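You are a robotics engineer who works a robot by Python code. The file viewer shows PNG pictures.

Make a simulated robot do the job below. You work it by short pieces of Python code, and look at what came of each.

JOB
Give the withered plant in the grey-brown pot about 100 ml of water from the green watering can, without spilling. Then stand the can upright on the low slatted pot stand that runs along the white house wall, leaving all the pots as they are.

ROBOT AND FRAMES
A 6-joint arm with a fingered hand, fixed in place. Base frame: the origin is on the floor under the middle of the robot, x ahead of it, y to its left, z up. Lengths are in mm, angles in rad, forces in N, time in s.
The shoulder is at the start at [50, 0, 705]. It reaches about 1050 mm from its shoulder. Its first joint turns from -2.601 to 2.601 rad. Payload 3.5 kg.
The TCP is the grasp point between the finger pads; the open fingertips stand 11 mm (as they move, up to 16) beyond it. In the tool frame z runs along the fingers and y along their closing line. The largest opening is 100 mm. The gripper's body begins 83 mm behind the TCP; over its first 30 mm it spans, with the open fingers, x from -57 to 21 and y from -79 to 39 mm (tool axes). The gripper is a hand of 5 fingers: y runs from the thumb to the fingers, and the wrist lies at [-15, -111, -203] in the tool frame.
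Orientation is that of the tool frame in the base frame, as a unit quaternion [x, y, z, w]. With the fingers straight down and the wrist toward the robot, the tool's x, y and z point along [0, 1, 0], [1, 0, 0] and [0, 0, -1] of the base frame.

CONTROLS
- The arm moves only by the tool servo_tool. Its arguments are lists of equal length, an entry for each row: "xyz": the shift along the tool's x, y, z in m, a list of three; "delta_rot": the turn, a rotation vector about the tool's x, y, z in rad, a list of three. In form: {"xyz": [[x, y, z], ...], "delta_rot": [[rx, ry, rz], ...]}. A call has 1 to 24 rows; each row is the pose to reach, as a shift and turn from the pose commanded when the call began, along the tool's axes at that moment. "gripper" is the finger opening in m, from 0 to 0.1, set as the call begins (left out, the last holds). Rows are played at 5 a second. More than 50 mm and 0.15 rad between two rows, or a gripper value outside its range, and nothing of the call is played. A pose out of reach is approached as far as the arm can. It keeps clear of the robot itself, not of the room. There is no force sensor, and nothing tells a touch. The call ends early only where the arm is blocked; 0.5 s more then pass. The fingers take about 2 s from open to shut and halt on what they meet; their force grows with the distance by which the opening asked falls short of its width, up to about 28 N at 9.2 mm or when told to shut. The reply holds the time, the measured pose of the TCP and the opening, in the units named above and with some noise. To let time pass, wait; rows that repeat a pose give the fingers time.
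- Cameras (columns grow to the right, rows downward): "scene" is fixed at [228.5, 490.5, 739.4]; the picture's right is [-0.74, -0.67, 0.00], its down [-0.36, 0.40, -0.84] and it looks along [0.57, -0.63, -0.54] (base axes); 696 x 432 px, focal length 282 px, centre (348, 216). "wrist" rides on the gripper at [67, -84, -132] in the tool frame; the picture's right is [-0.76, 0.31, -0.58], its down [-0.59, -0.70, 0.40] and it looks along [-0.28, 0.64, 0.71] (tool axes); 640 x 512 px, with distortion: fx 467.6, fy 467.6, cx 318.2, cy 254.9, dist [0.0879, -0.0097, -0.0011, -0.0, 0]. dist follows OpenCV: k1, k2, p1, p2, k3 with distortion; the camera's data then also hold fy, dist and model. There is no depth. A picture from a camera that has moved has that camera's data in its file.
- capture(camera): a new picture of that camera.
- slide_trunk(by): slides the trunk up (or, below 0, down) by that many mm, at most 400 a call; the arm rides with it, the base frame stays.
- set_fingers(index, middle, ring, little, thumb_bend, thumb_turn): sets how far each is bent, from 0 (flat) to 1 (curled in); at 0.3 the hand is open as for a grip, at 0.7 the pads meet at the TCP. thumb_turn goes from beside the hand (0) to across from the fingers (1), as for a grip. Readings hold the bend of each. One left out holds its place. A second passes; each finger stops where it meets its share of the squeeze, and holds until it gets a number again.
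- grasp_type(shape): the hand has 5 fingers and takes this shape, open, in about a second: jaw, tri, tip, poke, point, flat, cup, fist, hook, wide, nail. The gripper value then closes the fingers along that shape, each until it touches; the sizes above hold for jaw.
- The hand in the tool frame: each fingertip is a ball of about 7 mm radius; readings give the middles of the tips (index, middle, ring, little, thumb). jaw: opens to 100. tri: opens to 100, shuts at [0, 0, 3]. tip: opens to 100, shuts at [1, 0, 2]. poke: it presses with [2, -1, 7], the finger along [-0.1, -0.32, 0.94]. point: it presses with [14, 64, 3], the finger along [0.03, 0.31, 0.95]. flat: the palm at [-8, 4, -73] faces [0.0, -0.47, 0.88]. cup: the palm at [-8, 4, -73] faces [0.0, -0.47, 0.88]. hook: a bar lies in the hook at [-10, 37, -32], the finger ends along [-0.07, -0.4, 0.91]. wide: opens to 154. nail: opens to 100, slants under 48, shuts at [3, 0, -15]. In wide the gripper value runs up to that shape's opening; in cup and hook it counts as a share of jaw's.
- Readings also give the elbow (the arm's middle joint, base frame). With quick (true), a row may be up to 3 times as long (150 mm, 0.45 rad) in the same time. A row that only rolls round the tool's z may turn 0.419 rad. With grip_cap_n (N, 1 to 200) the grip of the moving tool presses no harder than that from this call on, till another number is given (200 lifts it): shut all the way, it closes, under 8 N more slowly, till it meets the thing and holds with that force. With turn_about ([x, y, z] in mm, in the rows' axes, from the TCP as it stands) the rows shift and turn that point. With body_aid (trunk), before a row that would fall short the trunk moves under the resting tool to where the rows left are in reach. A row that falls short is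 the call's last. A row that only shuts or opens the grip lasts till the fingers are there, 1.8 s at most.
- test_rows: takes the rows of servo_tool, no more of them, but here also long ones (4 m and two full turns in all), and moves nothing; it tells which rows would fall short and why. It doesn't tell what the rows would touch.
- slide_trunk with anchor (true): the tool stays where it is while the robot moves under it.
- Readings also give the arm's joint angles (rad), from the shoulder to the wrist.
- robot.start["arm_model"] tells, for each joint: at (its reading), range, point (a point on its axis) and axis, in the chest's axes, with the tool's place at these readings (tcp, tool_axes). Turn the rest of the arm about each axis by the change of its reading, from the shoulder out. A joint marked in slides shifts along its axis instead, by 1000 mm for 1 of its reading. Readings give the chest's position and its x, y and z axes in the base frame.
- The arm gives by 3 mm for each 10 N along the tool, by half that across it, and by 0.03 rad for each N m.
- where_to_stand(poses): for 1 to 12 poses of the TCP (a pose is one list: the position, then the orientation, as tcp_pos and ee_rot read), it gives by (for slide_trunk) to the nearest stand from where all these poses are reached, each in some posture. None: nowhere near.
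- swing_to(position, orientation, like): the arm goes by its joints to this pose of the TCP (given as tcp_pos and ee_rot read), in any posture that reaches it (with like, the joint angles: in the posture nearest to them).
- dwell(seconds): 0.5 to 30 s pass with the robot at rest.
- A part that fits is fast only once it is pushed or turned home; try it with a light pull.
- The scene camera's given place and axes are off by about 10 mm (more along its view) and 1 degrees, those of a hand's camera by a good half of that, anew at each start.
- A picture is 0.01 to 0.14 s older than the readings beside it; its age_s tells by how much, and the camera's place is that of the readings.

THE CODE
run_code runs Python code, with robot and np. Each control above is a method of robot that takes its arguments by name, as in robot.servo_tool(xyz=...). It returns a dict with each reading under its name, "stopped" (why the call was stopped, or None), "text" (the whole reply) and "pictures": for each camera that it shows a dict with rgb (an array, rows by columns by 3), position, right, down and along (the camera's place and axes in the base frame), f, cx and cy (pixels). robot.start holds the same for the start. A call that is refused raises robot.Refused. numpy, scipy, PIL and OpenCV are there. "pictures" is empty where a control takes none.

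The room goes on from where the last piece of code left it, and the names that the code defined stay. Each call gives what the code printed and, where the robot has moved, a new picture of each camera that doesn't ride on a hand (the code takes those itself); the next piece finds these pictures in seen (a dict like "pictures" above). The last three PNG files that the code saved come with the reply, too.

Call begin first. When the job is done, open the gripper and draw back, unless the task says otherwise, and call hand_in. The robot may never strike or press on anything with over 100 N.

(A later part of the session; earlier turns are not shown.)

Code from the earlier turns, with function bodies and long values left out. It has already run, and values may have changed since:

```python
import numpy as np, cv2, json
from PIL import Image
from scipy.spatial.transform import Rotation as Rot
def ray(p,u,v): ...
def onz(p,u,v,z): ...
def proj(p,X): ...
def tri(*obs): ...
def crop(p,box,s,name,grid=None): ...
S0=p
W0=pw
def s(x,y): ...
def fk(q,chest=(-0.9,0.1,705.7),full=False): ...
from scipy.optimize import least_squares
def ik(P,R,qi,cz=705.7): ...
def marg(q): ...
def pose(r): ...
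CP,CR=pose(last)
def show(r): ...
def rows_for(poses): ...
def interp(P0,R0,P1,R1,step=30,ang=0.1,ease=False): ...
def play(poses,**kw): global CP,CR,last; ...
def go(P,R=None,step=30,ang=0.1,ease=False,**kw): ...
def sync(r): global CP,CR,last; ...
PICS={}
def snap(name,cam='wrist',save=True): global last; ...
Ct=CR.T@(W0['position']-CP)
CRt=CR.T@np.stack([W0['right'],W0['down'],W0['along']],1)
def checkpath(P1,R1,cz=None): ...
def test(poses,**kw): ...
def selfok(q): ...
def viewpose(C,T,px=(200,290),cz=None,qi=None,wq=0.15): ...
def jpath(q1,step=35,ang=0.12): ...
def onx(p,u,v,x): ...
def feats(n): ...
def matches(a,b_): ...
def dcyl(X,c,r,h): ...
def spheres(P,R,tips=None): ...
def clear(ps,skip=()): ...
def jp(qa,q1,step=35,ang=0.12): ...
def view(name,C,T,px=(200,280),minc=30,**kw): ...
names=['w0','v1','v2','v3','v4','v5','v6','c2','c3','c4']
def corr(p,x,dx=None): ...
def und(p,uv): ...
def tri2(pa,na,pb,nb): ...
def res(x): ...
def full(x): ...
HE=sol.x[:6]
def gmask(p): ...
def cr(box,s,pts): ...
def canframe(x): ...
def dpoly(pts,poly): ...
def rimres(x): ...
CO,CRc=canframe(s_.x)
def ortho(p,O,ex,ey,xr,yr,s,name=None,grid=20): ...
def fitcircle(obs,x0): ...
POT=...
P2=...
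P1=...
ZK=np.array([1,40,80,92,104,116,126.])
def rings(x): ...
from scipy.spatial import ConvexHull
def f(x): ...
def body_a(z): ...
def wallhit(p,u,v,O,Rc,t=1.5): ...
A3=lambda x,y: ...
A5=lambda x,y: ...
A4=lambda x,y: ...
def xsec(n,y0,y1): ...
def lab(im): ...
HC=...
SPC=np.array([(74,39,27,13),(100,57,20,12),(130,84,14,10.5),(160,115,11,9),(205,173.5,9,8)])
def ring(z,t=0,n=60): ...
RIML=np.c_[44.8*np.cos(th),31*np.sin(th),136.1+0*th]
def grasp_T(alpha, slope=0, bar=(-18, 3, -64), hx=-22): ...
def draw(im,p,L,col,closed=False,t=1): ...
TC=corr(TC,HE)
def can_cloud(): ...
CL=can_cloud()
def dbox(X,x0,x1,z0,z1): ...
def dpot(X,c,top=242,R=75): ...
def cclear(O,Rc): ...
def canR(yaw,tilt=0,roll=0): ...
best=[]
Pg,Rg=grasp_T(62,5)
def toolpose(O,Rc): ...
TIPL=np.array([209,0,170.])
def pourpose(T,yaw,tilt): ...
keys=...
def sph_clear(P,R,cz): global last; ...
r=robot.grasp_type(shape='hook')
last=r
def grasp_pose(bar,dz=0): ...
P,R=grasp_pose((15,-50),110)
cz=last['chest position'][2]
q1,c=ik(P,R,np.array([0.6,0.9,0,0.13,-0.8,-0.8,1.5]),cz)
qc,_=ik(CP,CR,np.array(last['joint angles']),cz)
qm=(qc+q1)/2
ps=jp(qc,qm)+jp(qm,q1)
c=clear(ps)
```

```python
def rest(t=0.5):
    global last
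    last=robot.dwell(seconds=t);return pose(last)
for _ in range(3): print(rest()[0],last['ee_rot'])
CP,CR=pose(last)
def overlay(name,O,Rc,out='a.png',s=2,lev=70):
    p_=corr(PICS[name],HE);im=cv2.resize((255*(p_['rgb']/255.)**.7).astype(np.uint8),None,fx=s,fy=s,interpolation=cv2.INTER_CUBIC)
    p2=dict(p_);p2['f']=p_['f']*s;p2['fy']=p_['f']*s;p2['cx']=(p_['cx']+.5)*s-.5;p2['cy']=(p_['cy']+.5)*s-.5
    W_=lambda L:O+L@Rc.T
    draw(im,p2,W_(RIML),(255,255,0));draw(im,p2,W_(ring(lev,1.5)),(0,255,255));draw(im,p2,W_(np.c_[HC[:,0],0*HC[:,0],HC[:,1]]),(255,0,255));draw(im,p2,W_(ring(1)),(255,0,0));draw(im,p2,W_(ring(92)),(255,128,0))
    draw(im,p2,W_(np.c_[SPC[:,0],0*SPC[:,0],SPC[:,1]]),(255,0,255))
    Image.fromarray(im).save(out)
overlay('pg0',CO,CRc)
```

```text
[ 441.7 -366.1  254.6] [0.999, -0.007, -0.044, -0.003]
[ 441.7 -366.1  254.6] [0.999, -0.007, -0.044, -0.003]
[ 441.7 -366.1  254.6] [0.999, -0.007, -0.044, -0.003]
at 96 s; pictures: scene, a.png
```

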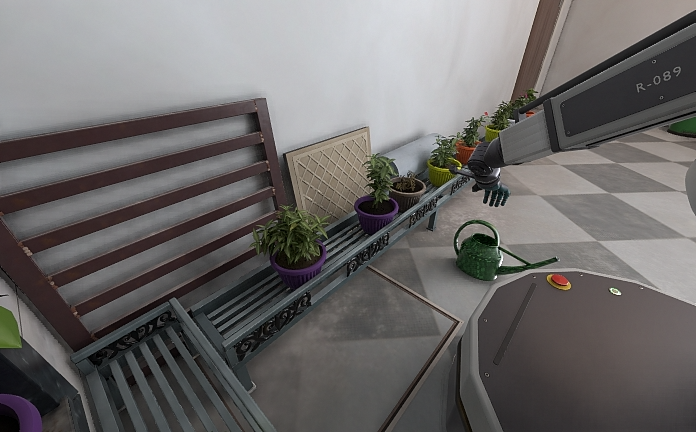

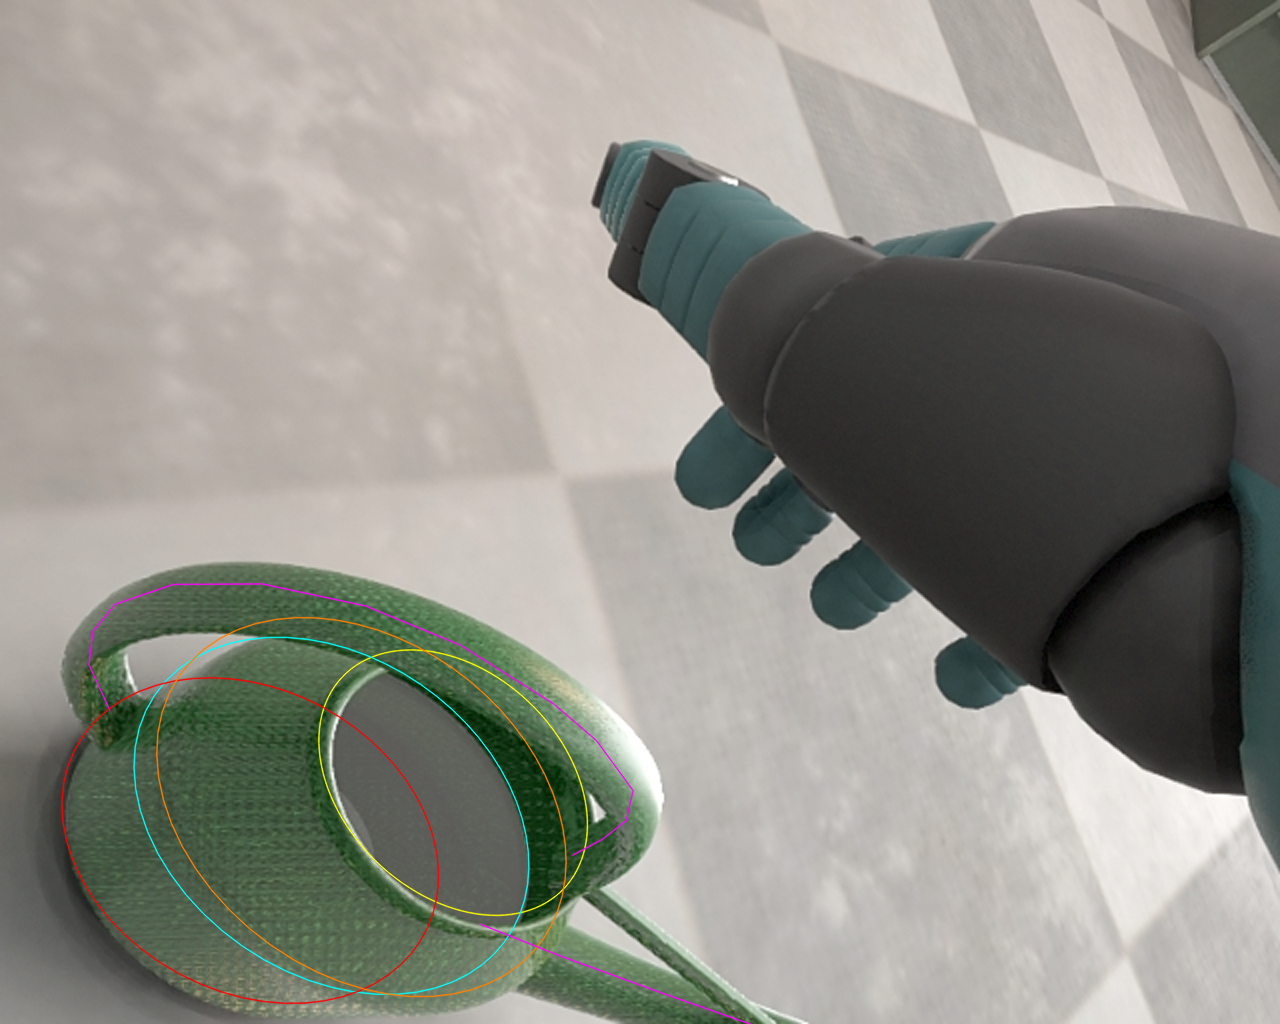

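```python
im=(255*(PICS['pg0']['rgb']/255.)**.6).astype(np.uint8);s=3
im=cv2.resize(im,None,fx=s,fy=s,interpolation=cv2.INTER_CUBIC)
T0=dict(W0);T0['position']=Ct.copy();T0['right'],T0['down'],T0['along']=CRt.T
ft=np.array(last['fingertips'])
for cam,col in ((T0,(255,0,0)),(TC,(255,255,0))):
    for t_,uv in zip(ft,proj(cam,ft)):
        cv2.circle(im,tuple(((uv+.5)*s).astype(int)),int(7*467/np.linalg.norm(t_-Ct)*s),col,1,cv2.LINE_AA)
Image.fromarray(im[150:1150,800:1700]).save('a.png')
for n in ('l1','l2','g1','pg0'):
    print(n,[(m,len(matches(n,m))) for m in names+['l1'] if m!=n])
crop(dict(rgb=(255*(PICS['pg0']['rgb']/255.)**.7).astype(np.uint8)),(20,270,420,512),3.5,'b.png',20)
```

```text
l1 [('w0', 2), ('v1', 2), ('v2', 2), ('v3', 0), ('v4', 0), ('v5', 3), ('v6', 2), ('c2', 3), ('c3', 16), ('c4', 13)]
l2 [('w0', 6), ('v1', 8), ('v2', 3), ('v3', 0), ('v4', 0), ('v5', 0), ('v6', 3), ('c2', 2), ('c3', 10), ('c4', 10), ('l1', 61)]
g1 [('w0', 0), ('v1', 1), ('v2', 5), ('v3', 48), ('v4', 4), ('v5', 29), ('v6', 9), ('c2', 0), ('c3', 0), ('c4', 1), ('l1', 0)]
pg0 [('w0', 6), ('v1', 11), ('v2', 0), ('v3', 1), ('v4', 0), ('v5', 4), ('v6', 8), ('c2', 0), ('c3', 22), ('c4', 14), ('l1', 17)]
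at 96 s; pictures: a.png, b.png
```

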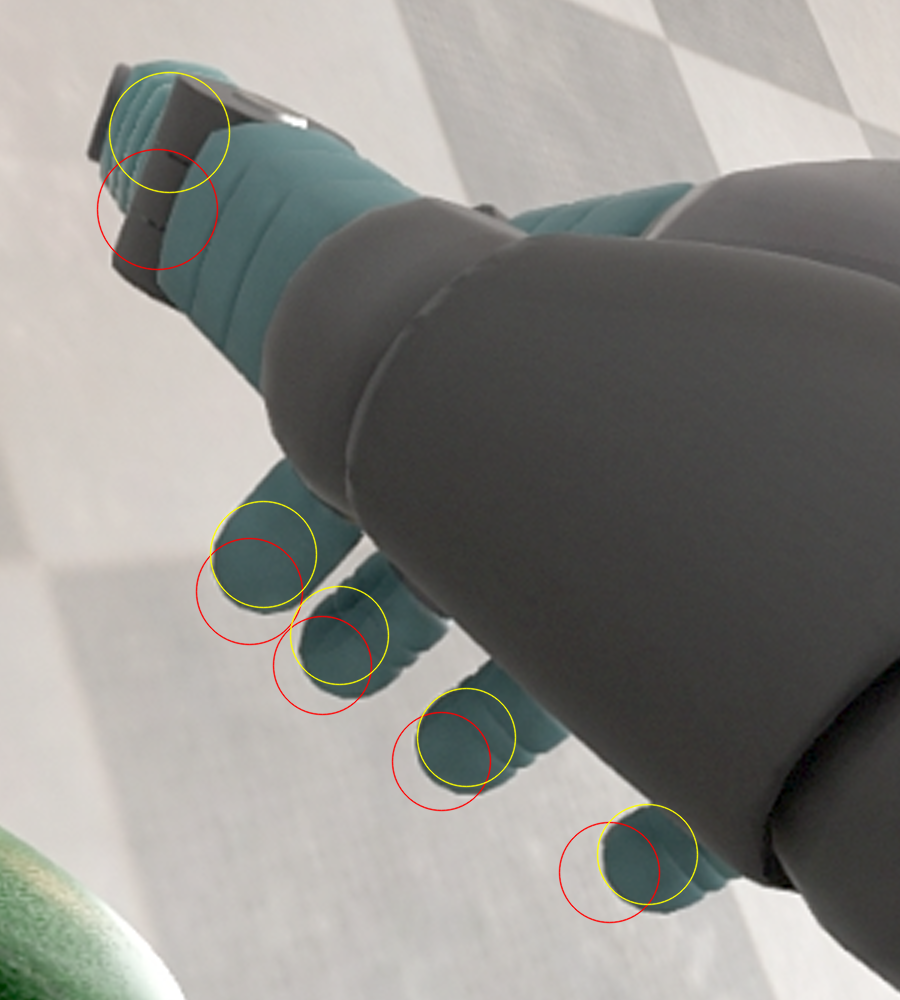

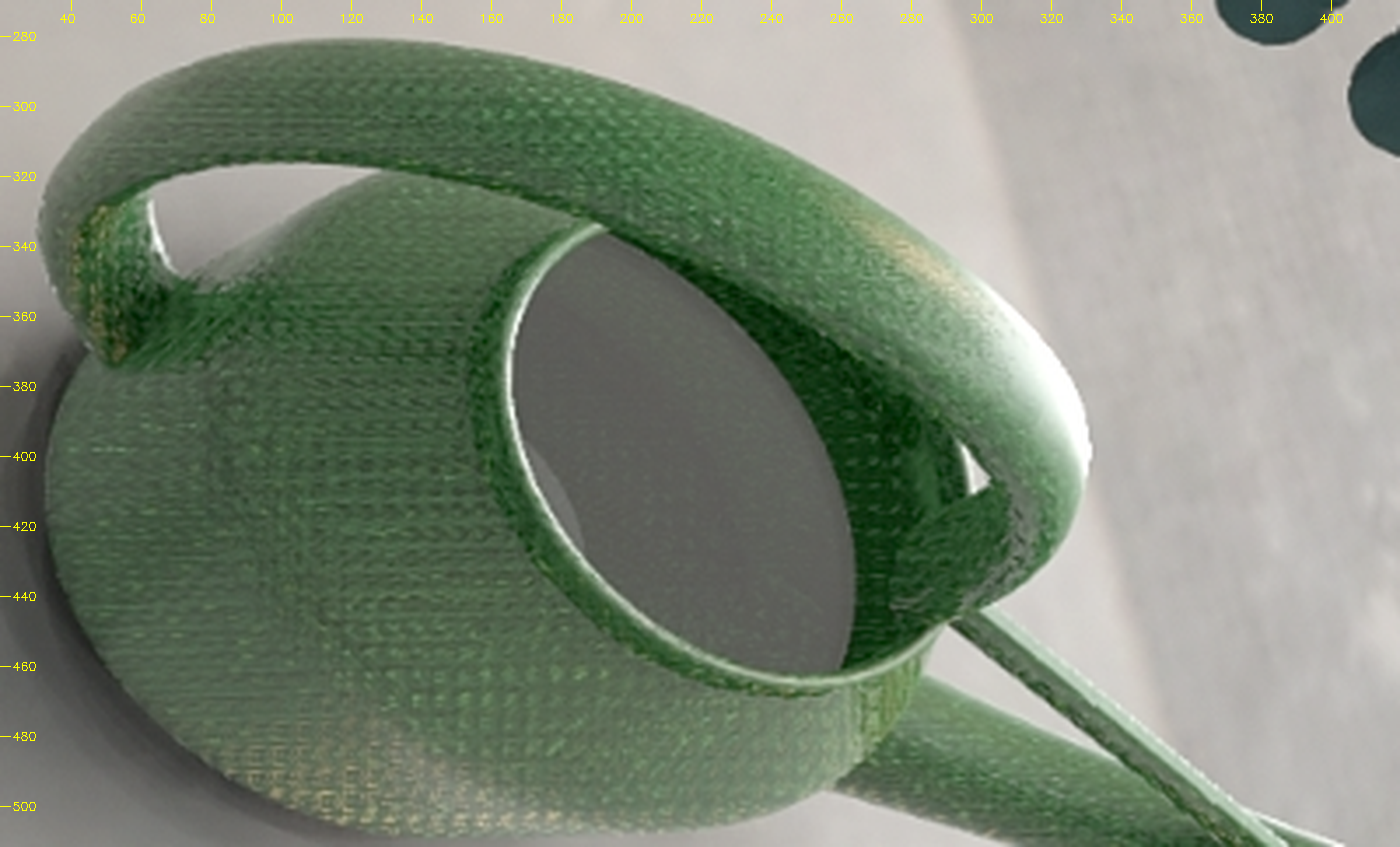

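```python
from scipy.interpolate import splprep,splev
tck,_=splprep(HC.T,s=1.0);HS=np.array(splev(np.linspace(0,1,80),tck)).T
BR=np.vstack([ring(z,0,90) for z in ZK])
def fitcan(p_,rim,sil,O0,R0,sp=(5,5,3),sr=(0.01,0.01,0.02),hmid=None,spm=None):
    def f(x):
        O=O0+x[:3];Rc=R0@Rot.from_rotvec(x[3:]).as_matrix();W_=lambda L:O+L@Rc.T
        r=[dpoly(np.array(rim),proj(p_,W_(RIML)))]
        if len(sil):
            h=ConvexHull(proj(p_,W_(BR)));r.append((np.array(sil)@h.equations[:,:2].T+h.equations[:,2]).max(1)*.6)
        if hmid is not None: r.append(dpoly(np.array(hmid),proj(p_,W_(np.c_[HS[:,0],0*HS[:,0],HS[:,1]])))*.4)
        return np.r_[np.concatenate(r),x[:3]/sp,x[3:]/sr]
    s=least_squares(f,np.zeros(6),x_scale=[1,1,1,.01,.01,.01]);x=s.x
    return O0+x[:3],R0@Rot.from_rotvec(x[3:]).as_matrix(),x,s.fun.std()
B=(20,270)
rim=cr(B,3.5,[(595,228),(545,262),(515,320),(508,390),(525,465),(570,545),(640,615),(730,668),(820,683),(890,667),(935,632)])
sil=cr(B,3.5,[(70,378),(46,450),(52,530),(90,620),(160,715),(250,790),(350,828),(480,838),(620,835),(750,820),(840,780),(900,725),(290,215),(340,183)])
O1,R1,x,e=fitcan(corr(PICS['pg0'],HE),rim,sil,CO,CRc);print(x,e)
CO0,CRc0=CO.copy(),CRc.copy();CO=CO+x[:3]
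P,R=grasp_pose((15,-50),40);go(P,R,step=15);print(P,rest()[0]);snap('pg1');overlay('pg1',CO,CRc)
```

```text
[-3.392  3.37   1.961 -0.008  0.001 -0.012] 0.48003834747911106
[ 441.435 -367.078  186.463] [ 441.4 -367.8  185.9]
at 98 s; pictures: scene, pg1.png, a.png
```

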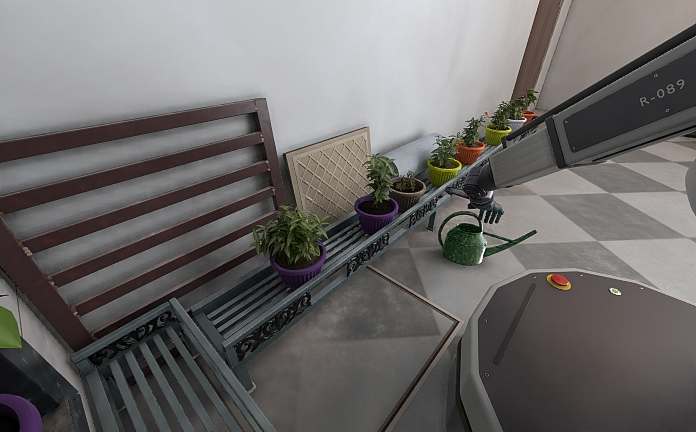

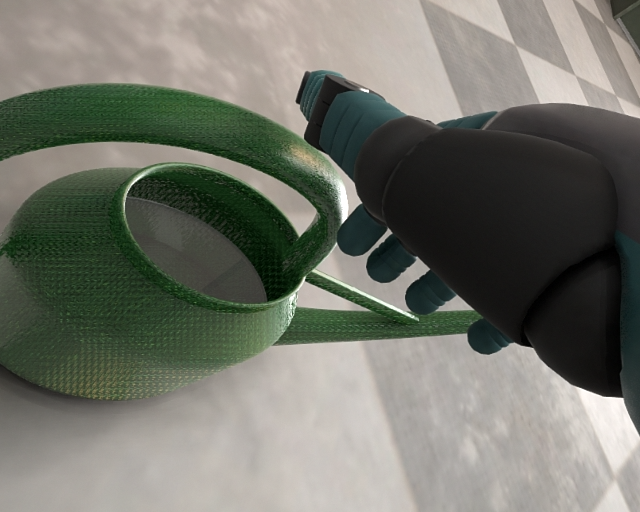

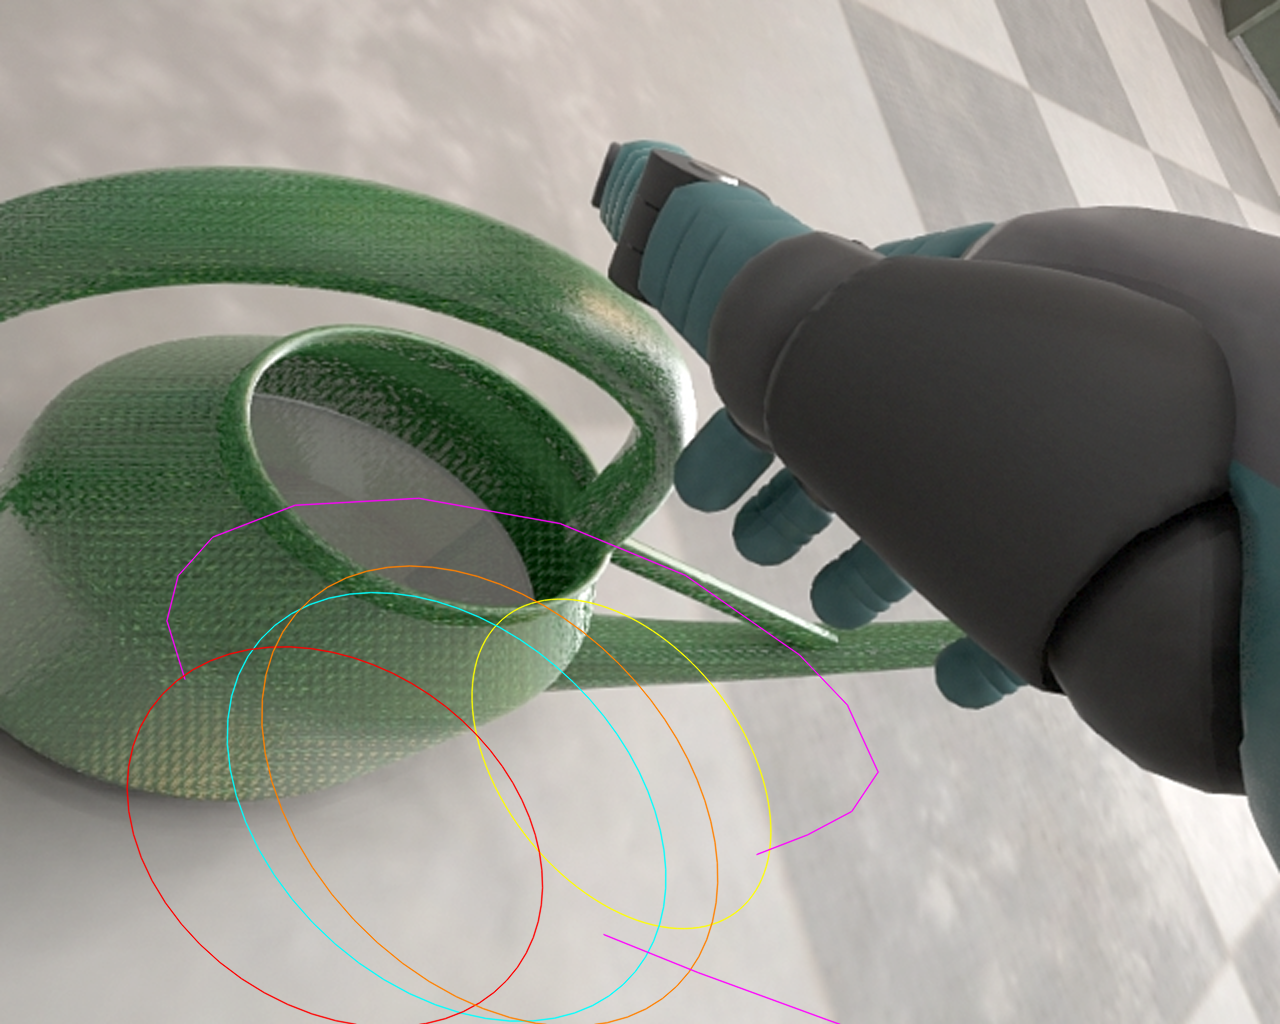

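```python
rest(1.0);show(last);snap('pg1b','wrist',False);sc=snap('s_moved','scene',False)
print('change between two wrist pictures',np.abs(PICS['pg1b']['rgb'].astype(float)-PICS['pg1']['rgb']).mean())
a=cv2.resize(S0['rgb'][190:310,420:580],None,fx=5,fy=5,interpolation=cv2.INTER_CUBIC);b_=cv2.resize(sc['rgb'][190:310,420:580],None,fx=5,fy=5,interpolation=cv2.INTER_CUBIC)
Image.fromarray(np.hstack([a,b_])).save('b.png')
crop(dict(rgb=(255*(PICS['pg1b']['rgb']/255.)**.7).astype(np.uint8)),(0,70,500,420),3,'a.png',20)
```

```text
{'time_s': 99.4, 'tcp_pos': [439.8, -368.1, 187.0], 'ee_rot': [0.999, -0.008, -0.043, -0.001], 'opening': 40.1, 'bend': [0.49, 0.42, 0.47, 0.58, 0.74, 0.13], 'joint angles': [0.578, 0.848, 0.0, 0.15, -0.908, -0.764, 1.632], 'chest position': [-0.5, 0.4, 806.6], 'stopped': None}
change between two wrist pictures 12.566909790039062
at 99 s; pictures: scene, b.png, a.png
```

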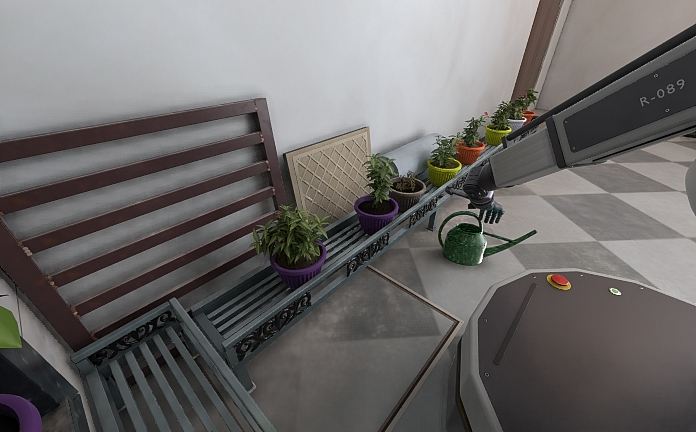

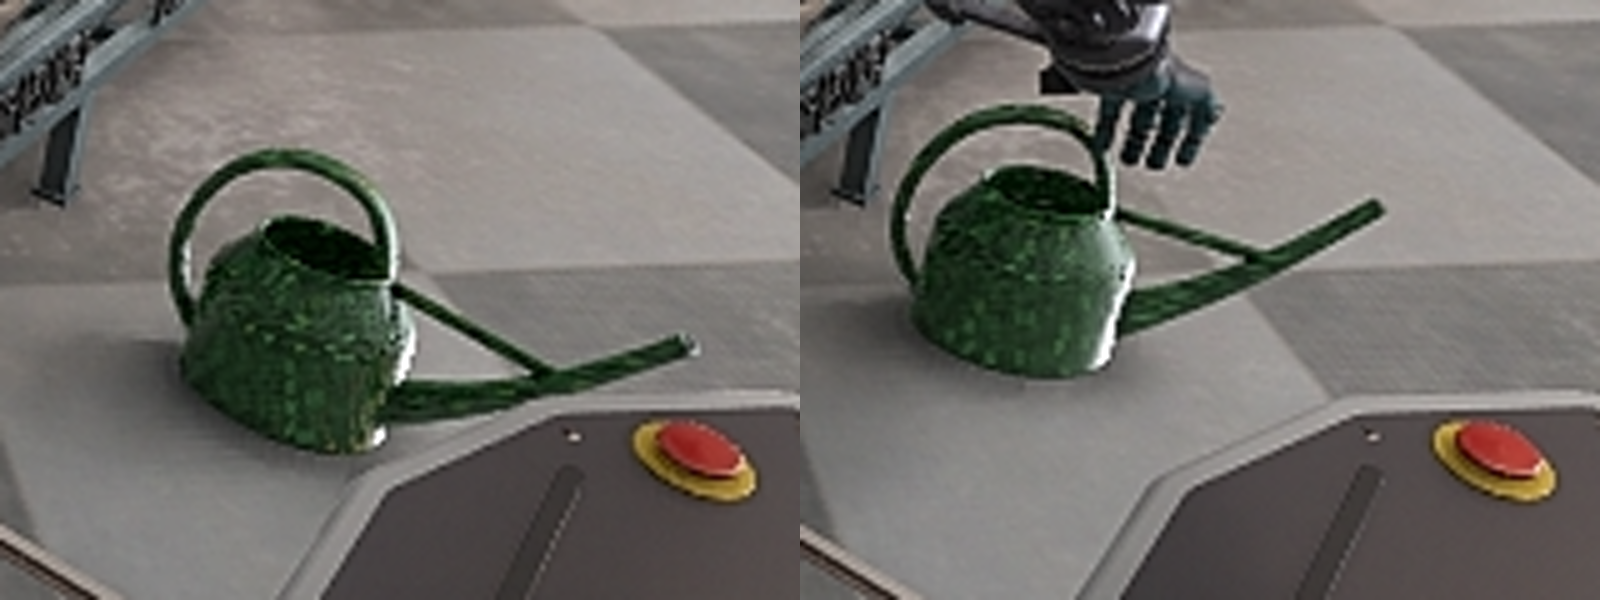

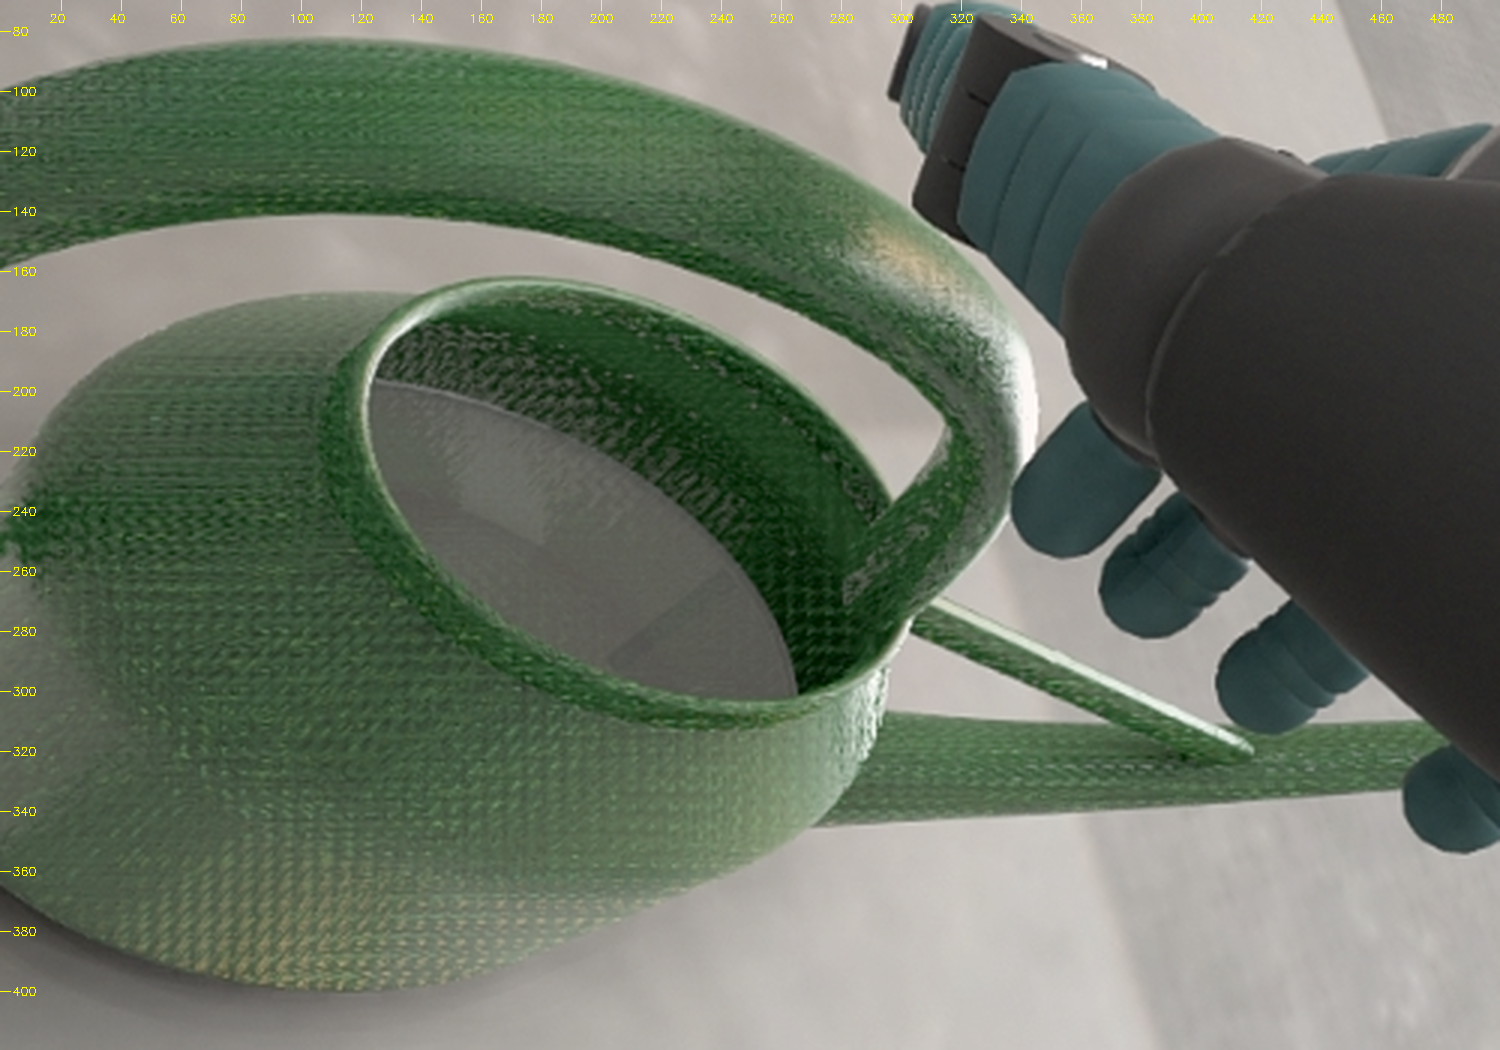

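```python
B=(0,70)
rim=cr(B,3,[(366,400),(378,350),(420,305),(480,282),(560,281),(660,305),(760,360),(840,430),(375,470),(410,540),(480,615),(570,668),(680,700),(780,702),(860,675)])
sil=cr(B,3,[(400,293),(300,294),(200,310),(110,355),(50,415),(0,888),(100,945),(220,982),(350,992),(480,972),(600,932),(700,888),(800,830),(865,765),(888,690)])
p_=corr(PICS['pg1b'],HE)
O1,R1,x,e=fitcan(p_,rim,sil,np.array([485,-390,2.]),canR(200),sp=(50,50,3),sr=(.01,.01,.5));print(O1,x,e,Rot.from_matrix(R1).as_euler('ZYX',degrees=True))
print('strut joint',proj(p_,O1+R1@[152,0,119]),'seen 417,319')
overlay('pg1b',O1,R1)
P,R=pose(last);print('tips in can frame',((P+np.array(last['fingertips'])@R.T-O1)@R1).round())
```

```text
[ 475.787 -413.308    2.228] [ -9.213 -23.308   0.228  -0.007   0.006   0.049] 0.8493863196702458 [-157.207    0.357   -0.374]
strut joint [[417.506 318.94 ]] seen 417,319
tips in can frame [[ 23. -17. 193.]
 [ 42. -20. 188.]
 [ 56. -32. 196.]
 [ 68. -50. 211.]
 [-15.   7. 220.]]
at 99 s; pictures: a.png
```

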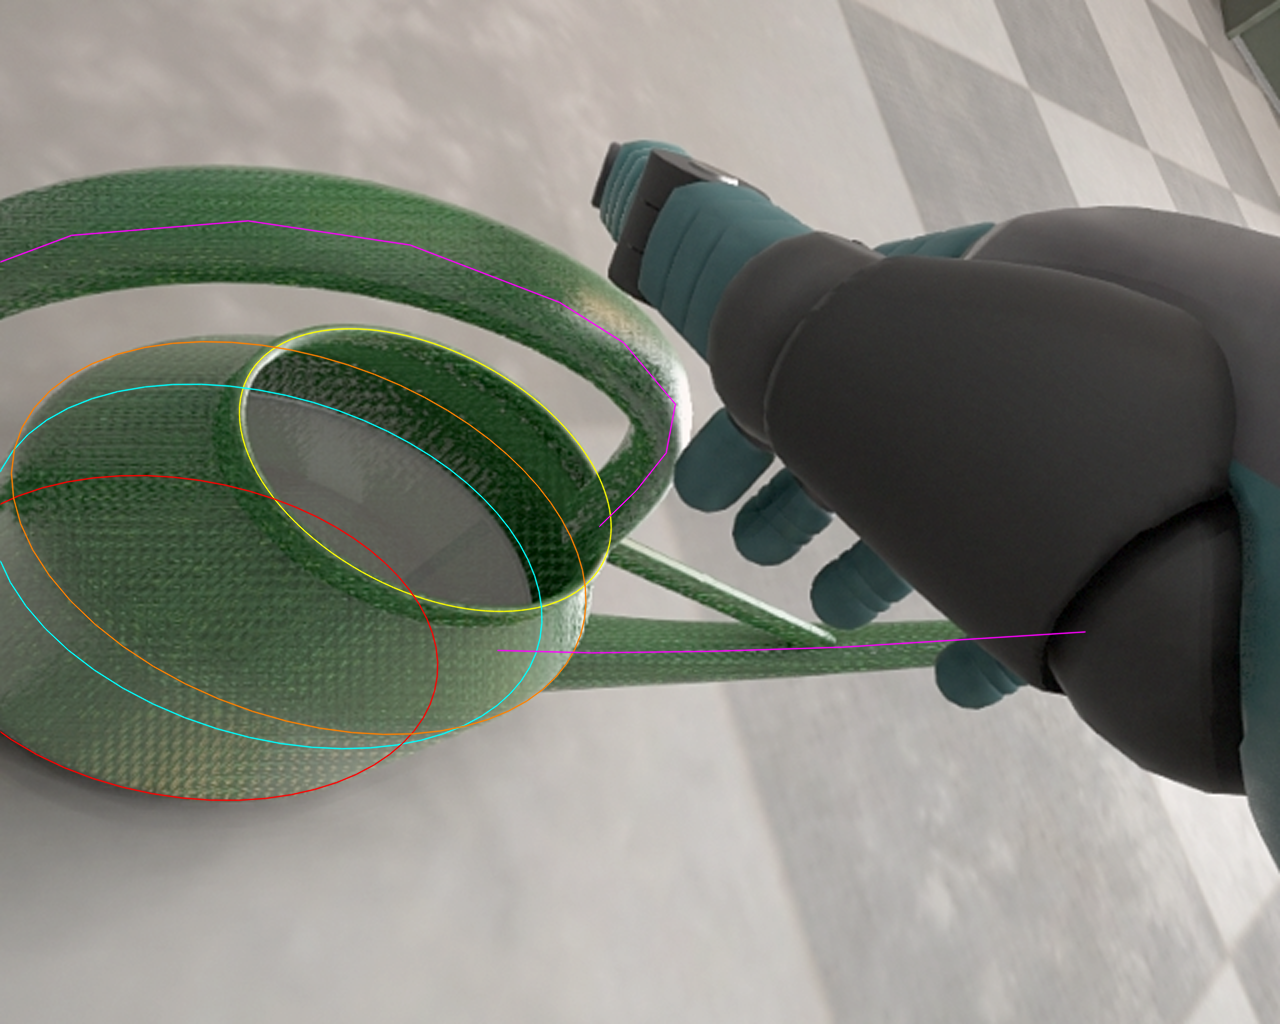

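```python
we=cr((0,70),3,[(385,382),(470,398),(560,430),(640,475),(720,545),(775,620),(795,685)])
print('level now',np.array([wallhit(p_,*uv,O1,R1) for uv in we]).round(1)[:,2])
we0=cr((20,270),3.5,[(660,260),(720,305),(780,375),(830,470),(854,570),(848,650)])
print('level before',np.array([wallhit(corr(PICS['pg0'],HE),*uv,CO,CRc@Rot.from_rotvec([-0.008,0.001,-0.012]).as_matrix()) for uv in we0]).round(1)[:,2])
CO=O1.copy();CRc=canR(202.8)
go(CP-CRc[:,1]*6+[0,0,8],step=5);go(CP+[0,0,60],step=15)
P,R=grasp_pose((12,-50),95);go(P,R,step=15,ang=.06);print(P,rest()[0]);snap('pg2');overlay('pg2',CO,CRc);show(last)
```

```text
level now [67.2 68.5 69.  68.5 67.  66.4 64.8]
level before [70.1 70.  68.2 66.2 65.6 65.3]
[ 503.931 -388.461  241.729] [ 505.  -390.8  241.8]
{'time_s': 104.6, 'tcp_pos': [505.0, -390.8, 241.8], 'ee_rot': [0.98, 0.192, -0.044, 0.009], 'opening': 40.1, 'bend': [0.49, 0.42, 0.47, 0.58, 0.74, 0.13], 'joint angles': [0.602, 0.951, 0.0, 0.141, -0.801, -0.574, 1.155], 'chest position': [-0.5, 0.4, 806.6], 'stopped': None}
at 105 s; pictures: scene, pg2.png, a.png
```

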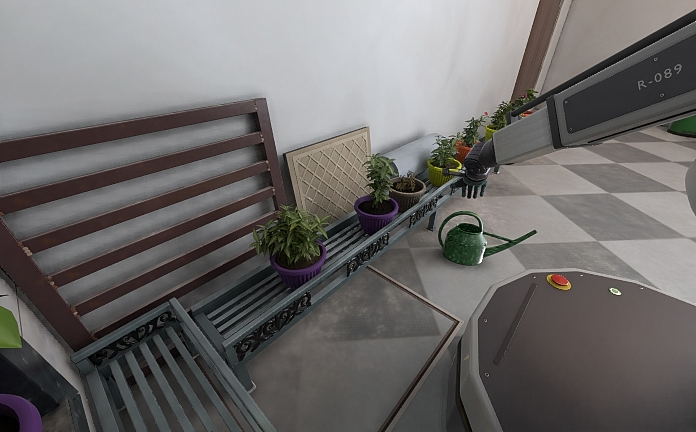

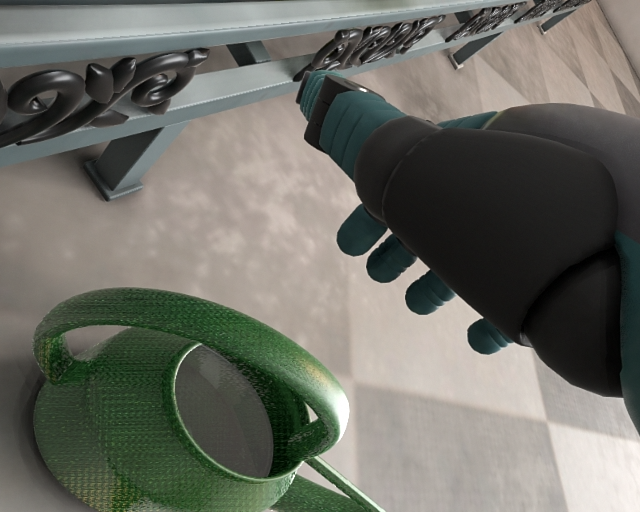

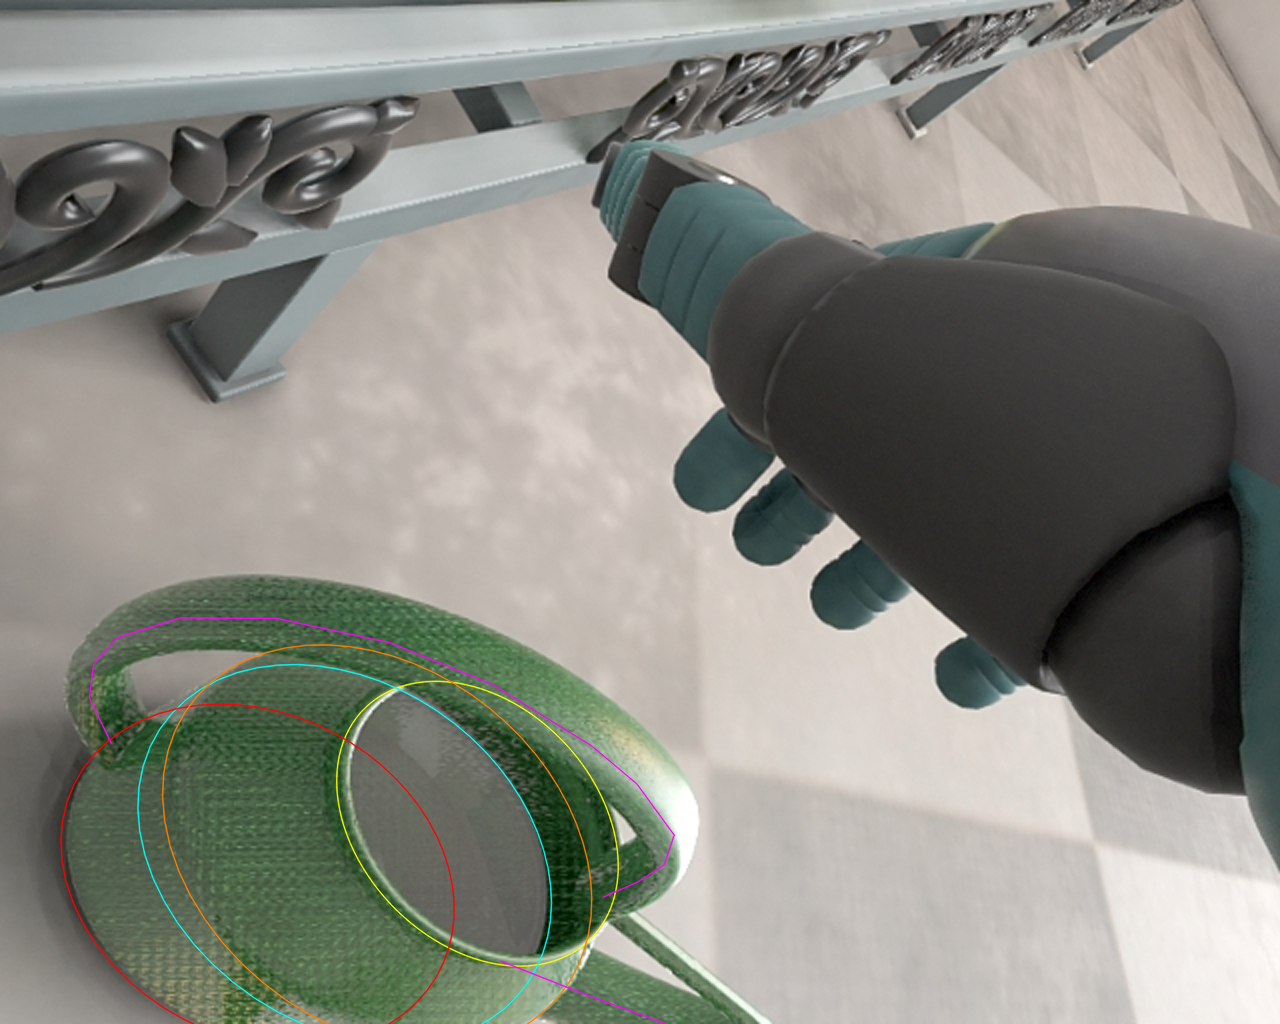

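```python
P,R=grasp_pose((9,-50),55);go(P,R,step=10);print(P,rest()[0]);snap('pg3',save=False);overlay('pg3',CO,CRc)
P,R=pose(last);print('tips in can frame',((P+np.array(last['fingertips'])@R.T-CO)@CRc).round())
```

```text
[ 505.093 -391.226  201.729] [ 504.9 -392.8  202.4]
tips in can frame [[-43.  33. 209.]
 [-25.  37. 203.]
 [ -6.  32. 211.]
 [ 11.  21. 227.]
 [-88.  40. 235.]]
at 106 s; pictures: scene, a.png
```

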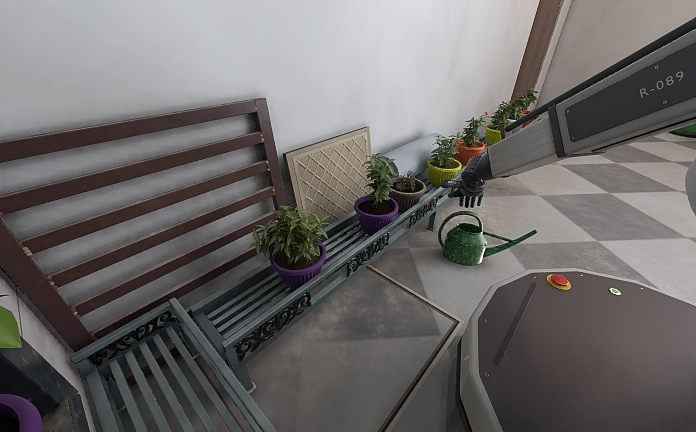

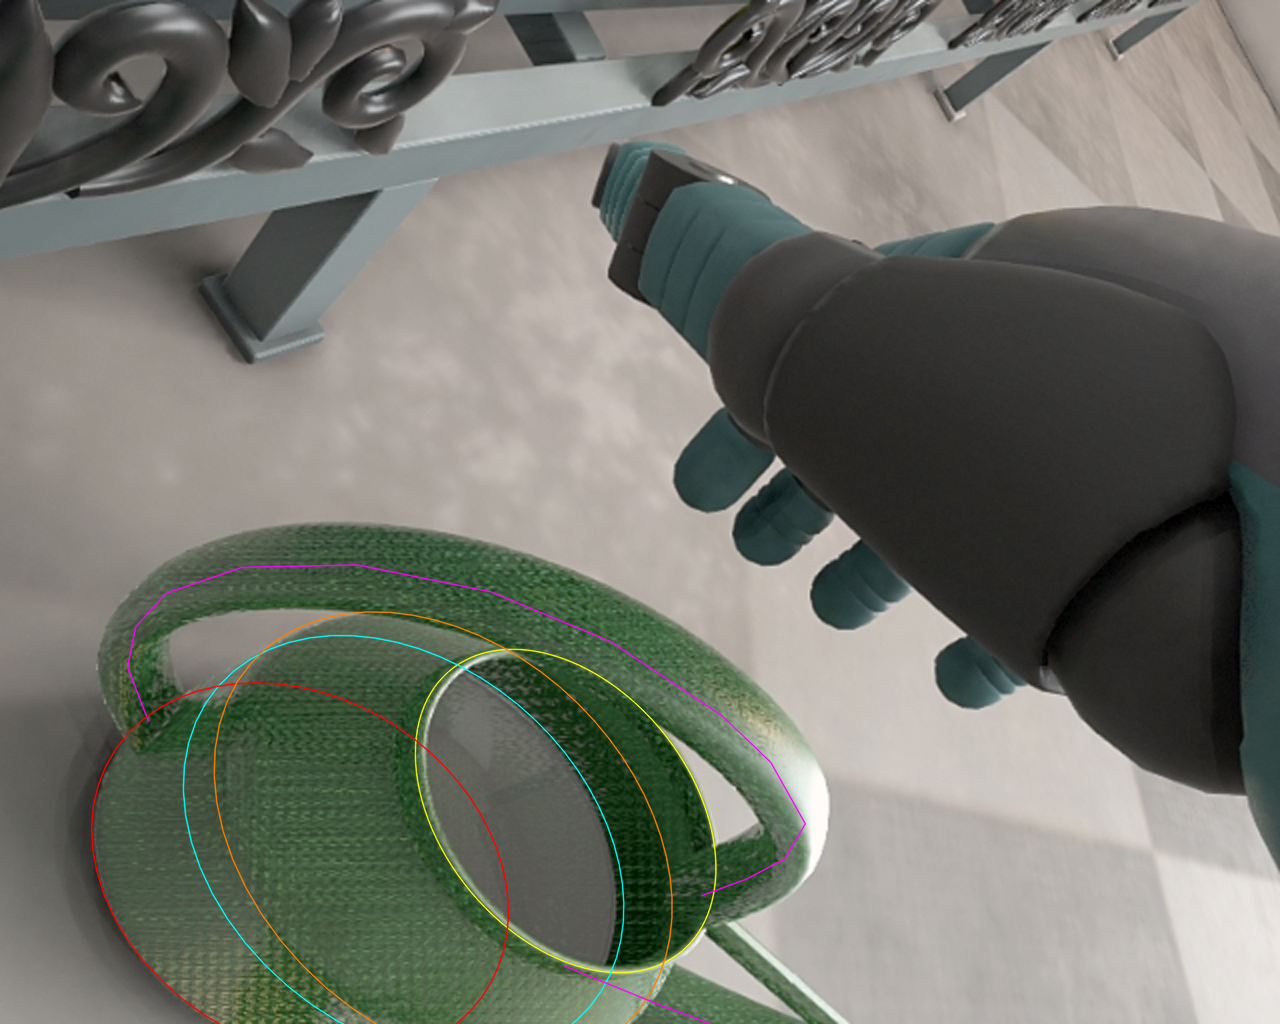

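```python
P,R=grasp_pose((8,-50),20);go(P,R,step=8);rest();snap('pg4',save=False);overlay('pg4',CO,CRc,'b.png',s=1)
P,R=grasp_pose((8,-53),0);go(P,R,step=5);print(P,rest()[0]);snap('pg5',save=False);overlay('pg5',CO,CRc)
P,R=pose(last);print('tips in can frame',((P+np.array(last['fingertips'])@R.T-CO)@CRc).round());show(last)
```

```text
[ 505.24  -392.249  143.741] [ 506.4 -393.9  144.1]
tips in can frame [[-44.  34. 150.]
 [-26.  39. 145.]
 [ -7.  33. 153.]
 [ 10.  22. 169.]
 [-89.  41. 177.]]
{'time_s': 110.1, 'tcp_pos': [506.4, -393.9, 144.1], 'ee_rot': [0.979, 0.197, -0.043, 0.009], 'opening': 40.1, 'bend': [0.49, 0.42, 0.47, 0.58, 0.74, 0.13], 'joint angles': [0.609, 0.834, 0.0, 0.204, -0.949, -0.49, 1.316], 'chest position': [-0.5, 0.4, 806.6], 'stopped': None}
at 110 s; pictures: scene, b.png, a.png
```

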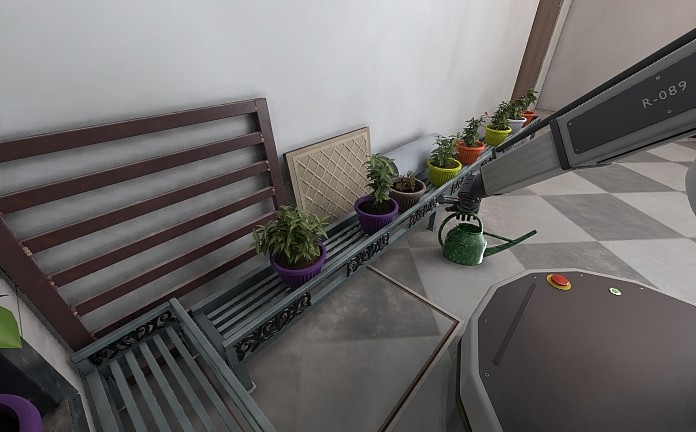

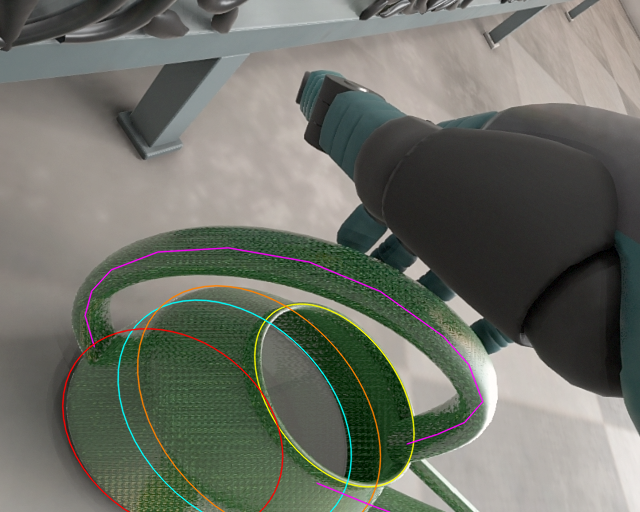

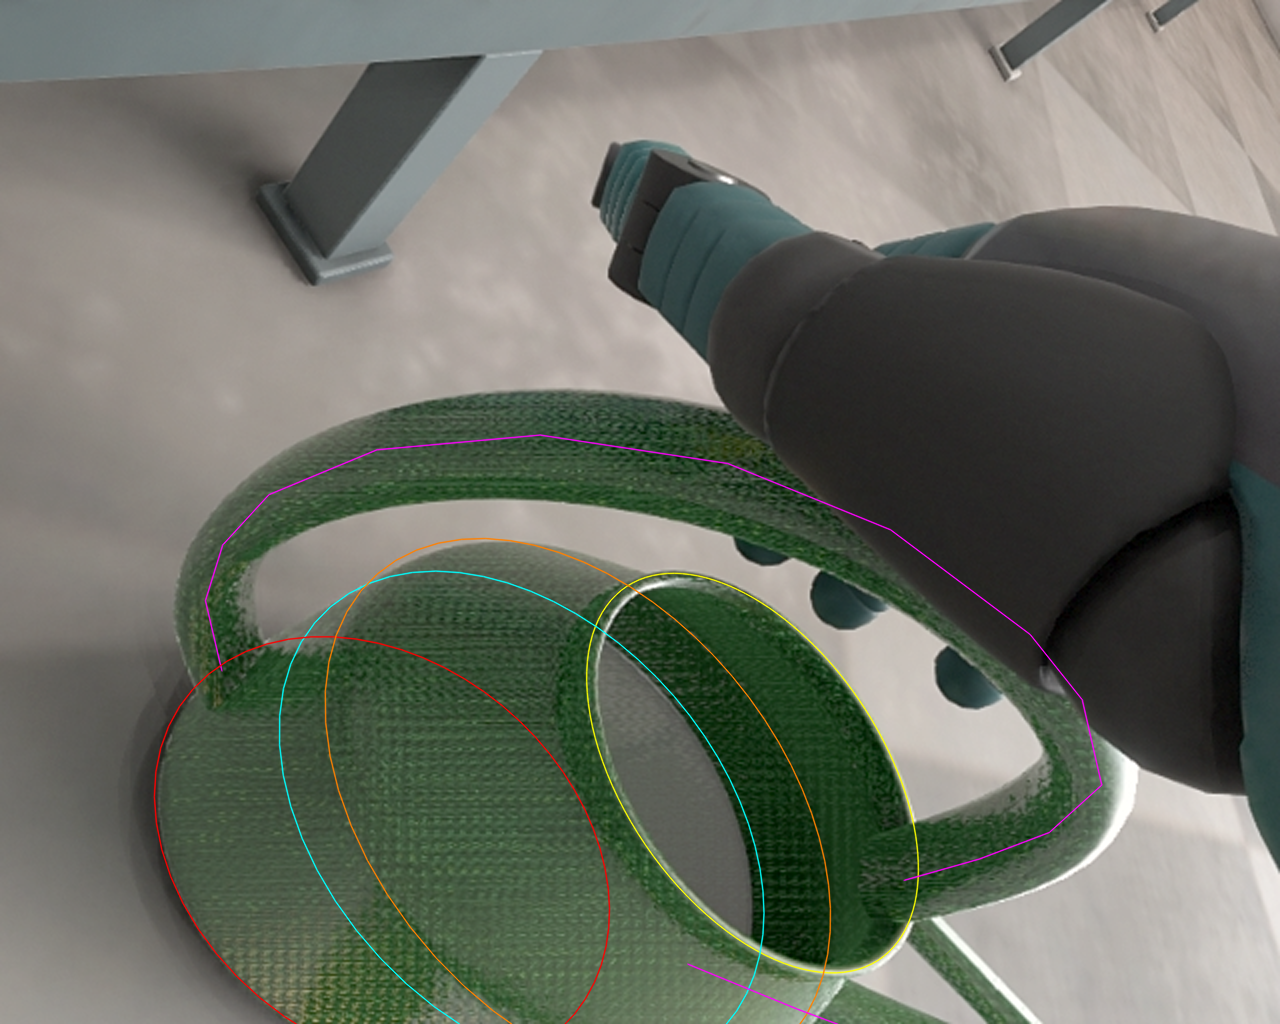

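```python
def tipsC():
    P,R=pose(last);return ((P+np.array(last['fingertips'])@R.T-CO)@CRc).round()
play([(CP,CR)]*5,gripper=0.065,grip_cap_n=8);rest();print(last['bend'],tipsC().tolist())
P,R=grasp_pose((7,-59),0);go(P,R,step=2,gripper=0.045);rest(1);print(last['bend'],tipsC().tolist())
snap('pg6',save=False);overlay('pg6',CO,CRc,'b.png',s=1.5)
P,R=grasp_pose((6,-63),0);go(P,R,step=2);play([(CP,CR)]*4,gripper=0.02);rest(1);print(last['bend'],tipsC().tolist())
snap('pg7',save=False);overlay('pg7',CO,CRc,s=1.5);show(last)
```

```text
[0.71, 0.64, 0.69, 0.74, 0.7, 0.13] [[-44.0, 14.0, 155.0], [-27.0, 16.0, 151.0], [-9.0, 10.0, 158.0], [7.0, 5.0, 172.0], [-88.0, 41.0, 177.0]]
[0.76, 0.72, 0.74, 0.77, 0.75, 0.13] [[-42.0, 7.0, 155.0], [-24.0, 7.0, 150.0], [-8.0, 4.0, 156.0], [9.0, 0.0, 170.0], [-79.0, 44.0, 174.0]]
[0.87, 0.85, 0.85, 0.87, 0.72, 0.13] [[-43.0, -7.0, 160.0], [-25.0, -6.0, 157.0], [-10.0, -9.0, 164.0], [7.0, -10.0, 174.0], [-84.0, 43.0, 167.0]]
{'time_s': 118.4, 'tcp_pos': [504.5, -396.3, 133.2], 'ee_rot': [0.979, 0.198, -0.043, 0.009], 'opening': 8.2, 'bend': [0.87, 0.85, 0.85, 0.87, 0.72, 0.13], 'joint angles': [0.614, 0.826, 0.0, 0.211, -0.962, -0.482, 1.325], 'chest position': [-0.4, 0.3, 806.6], 'stopped': None}
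at 118 s; pictures: scene, b.png, a.png
```

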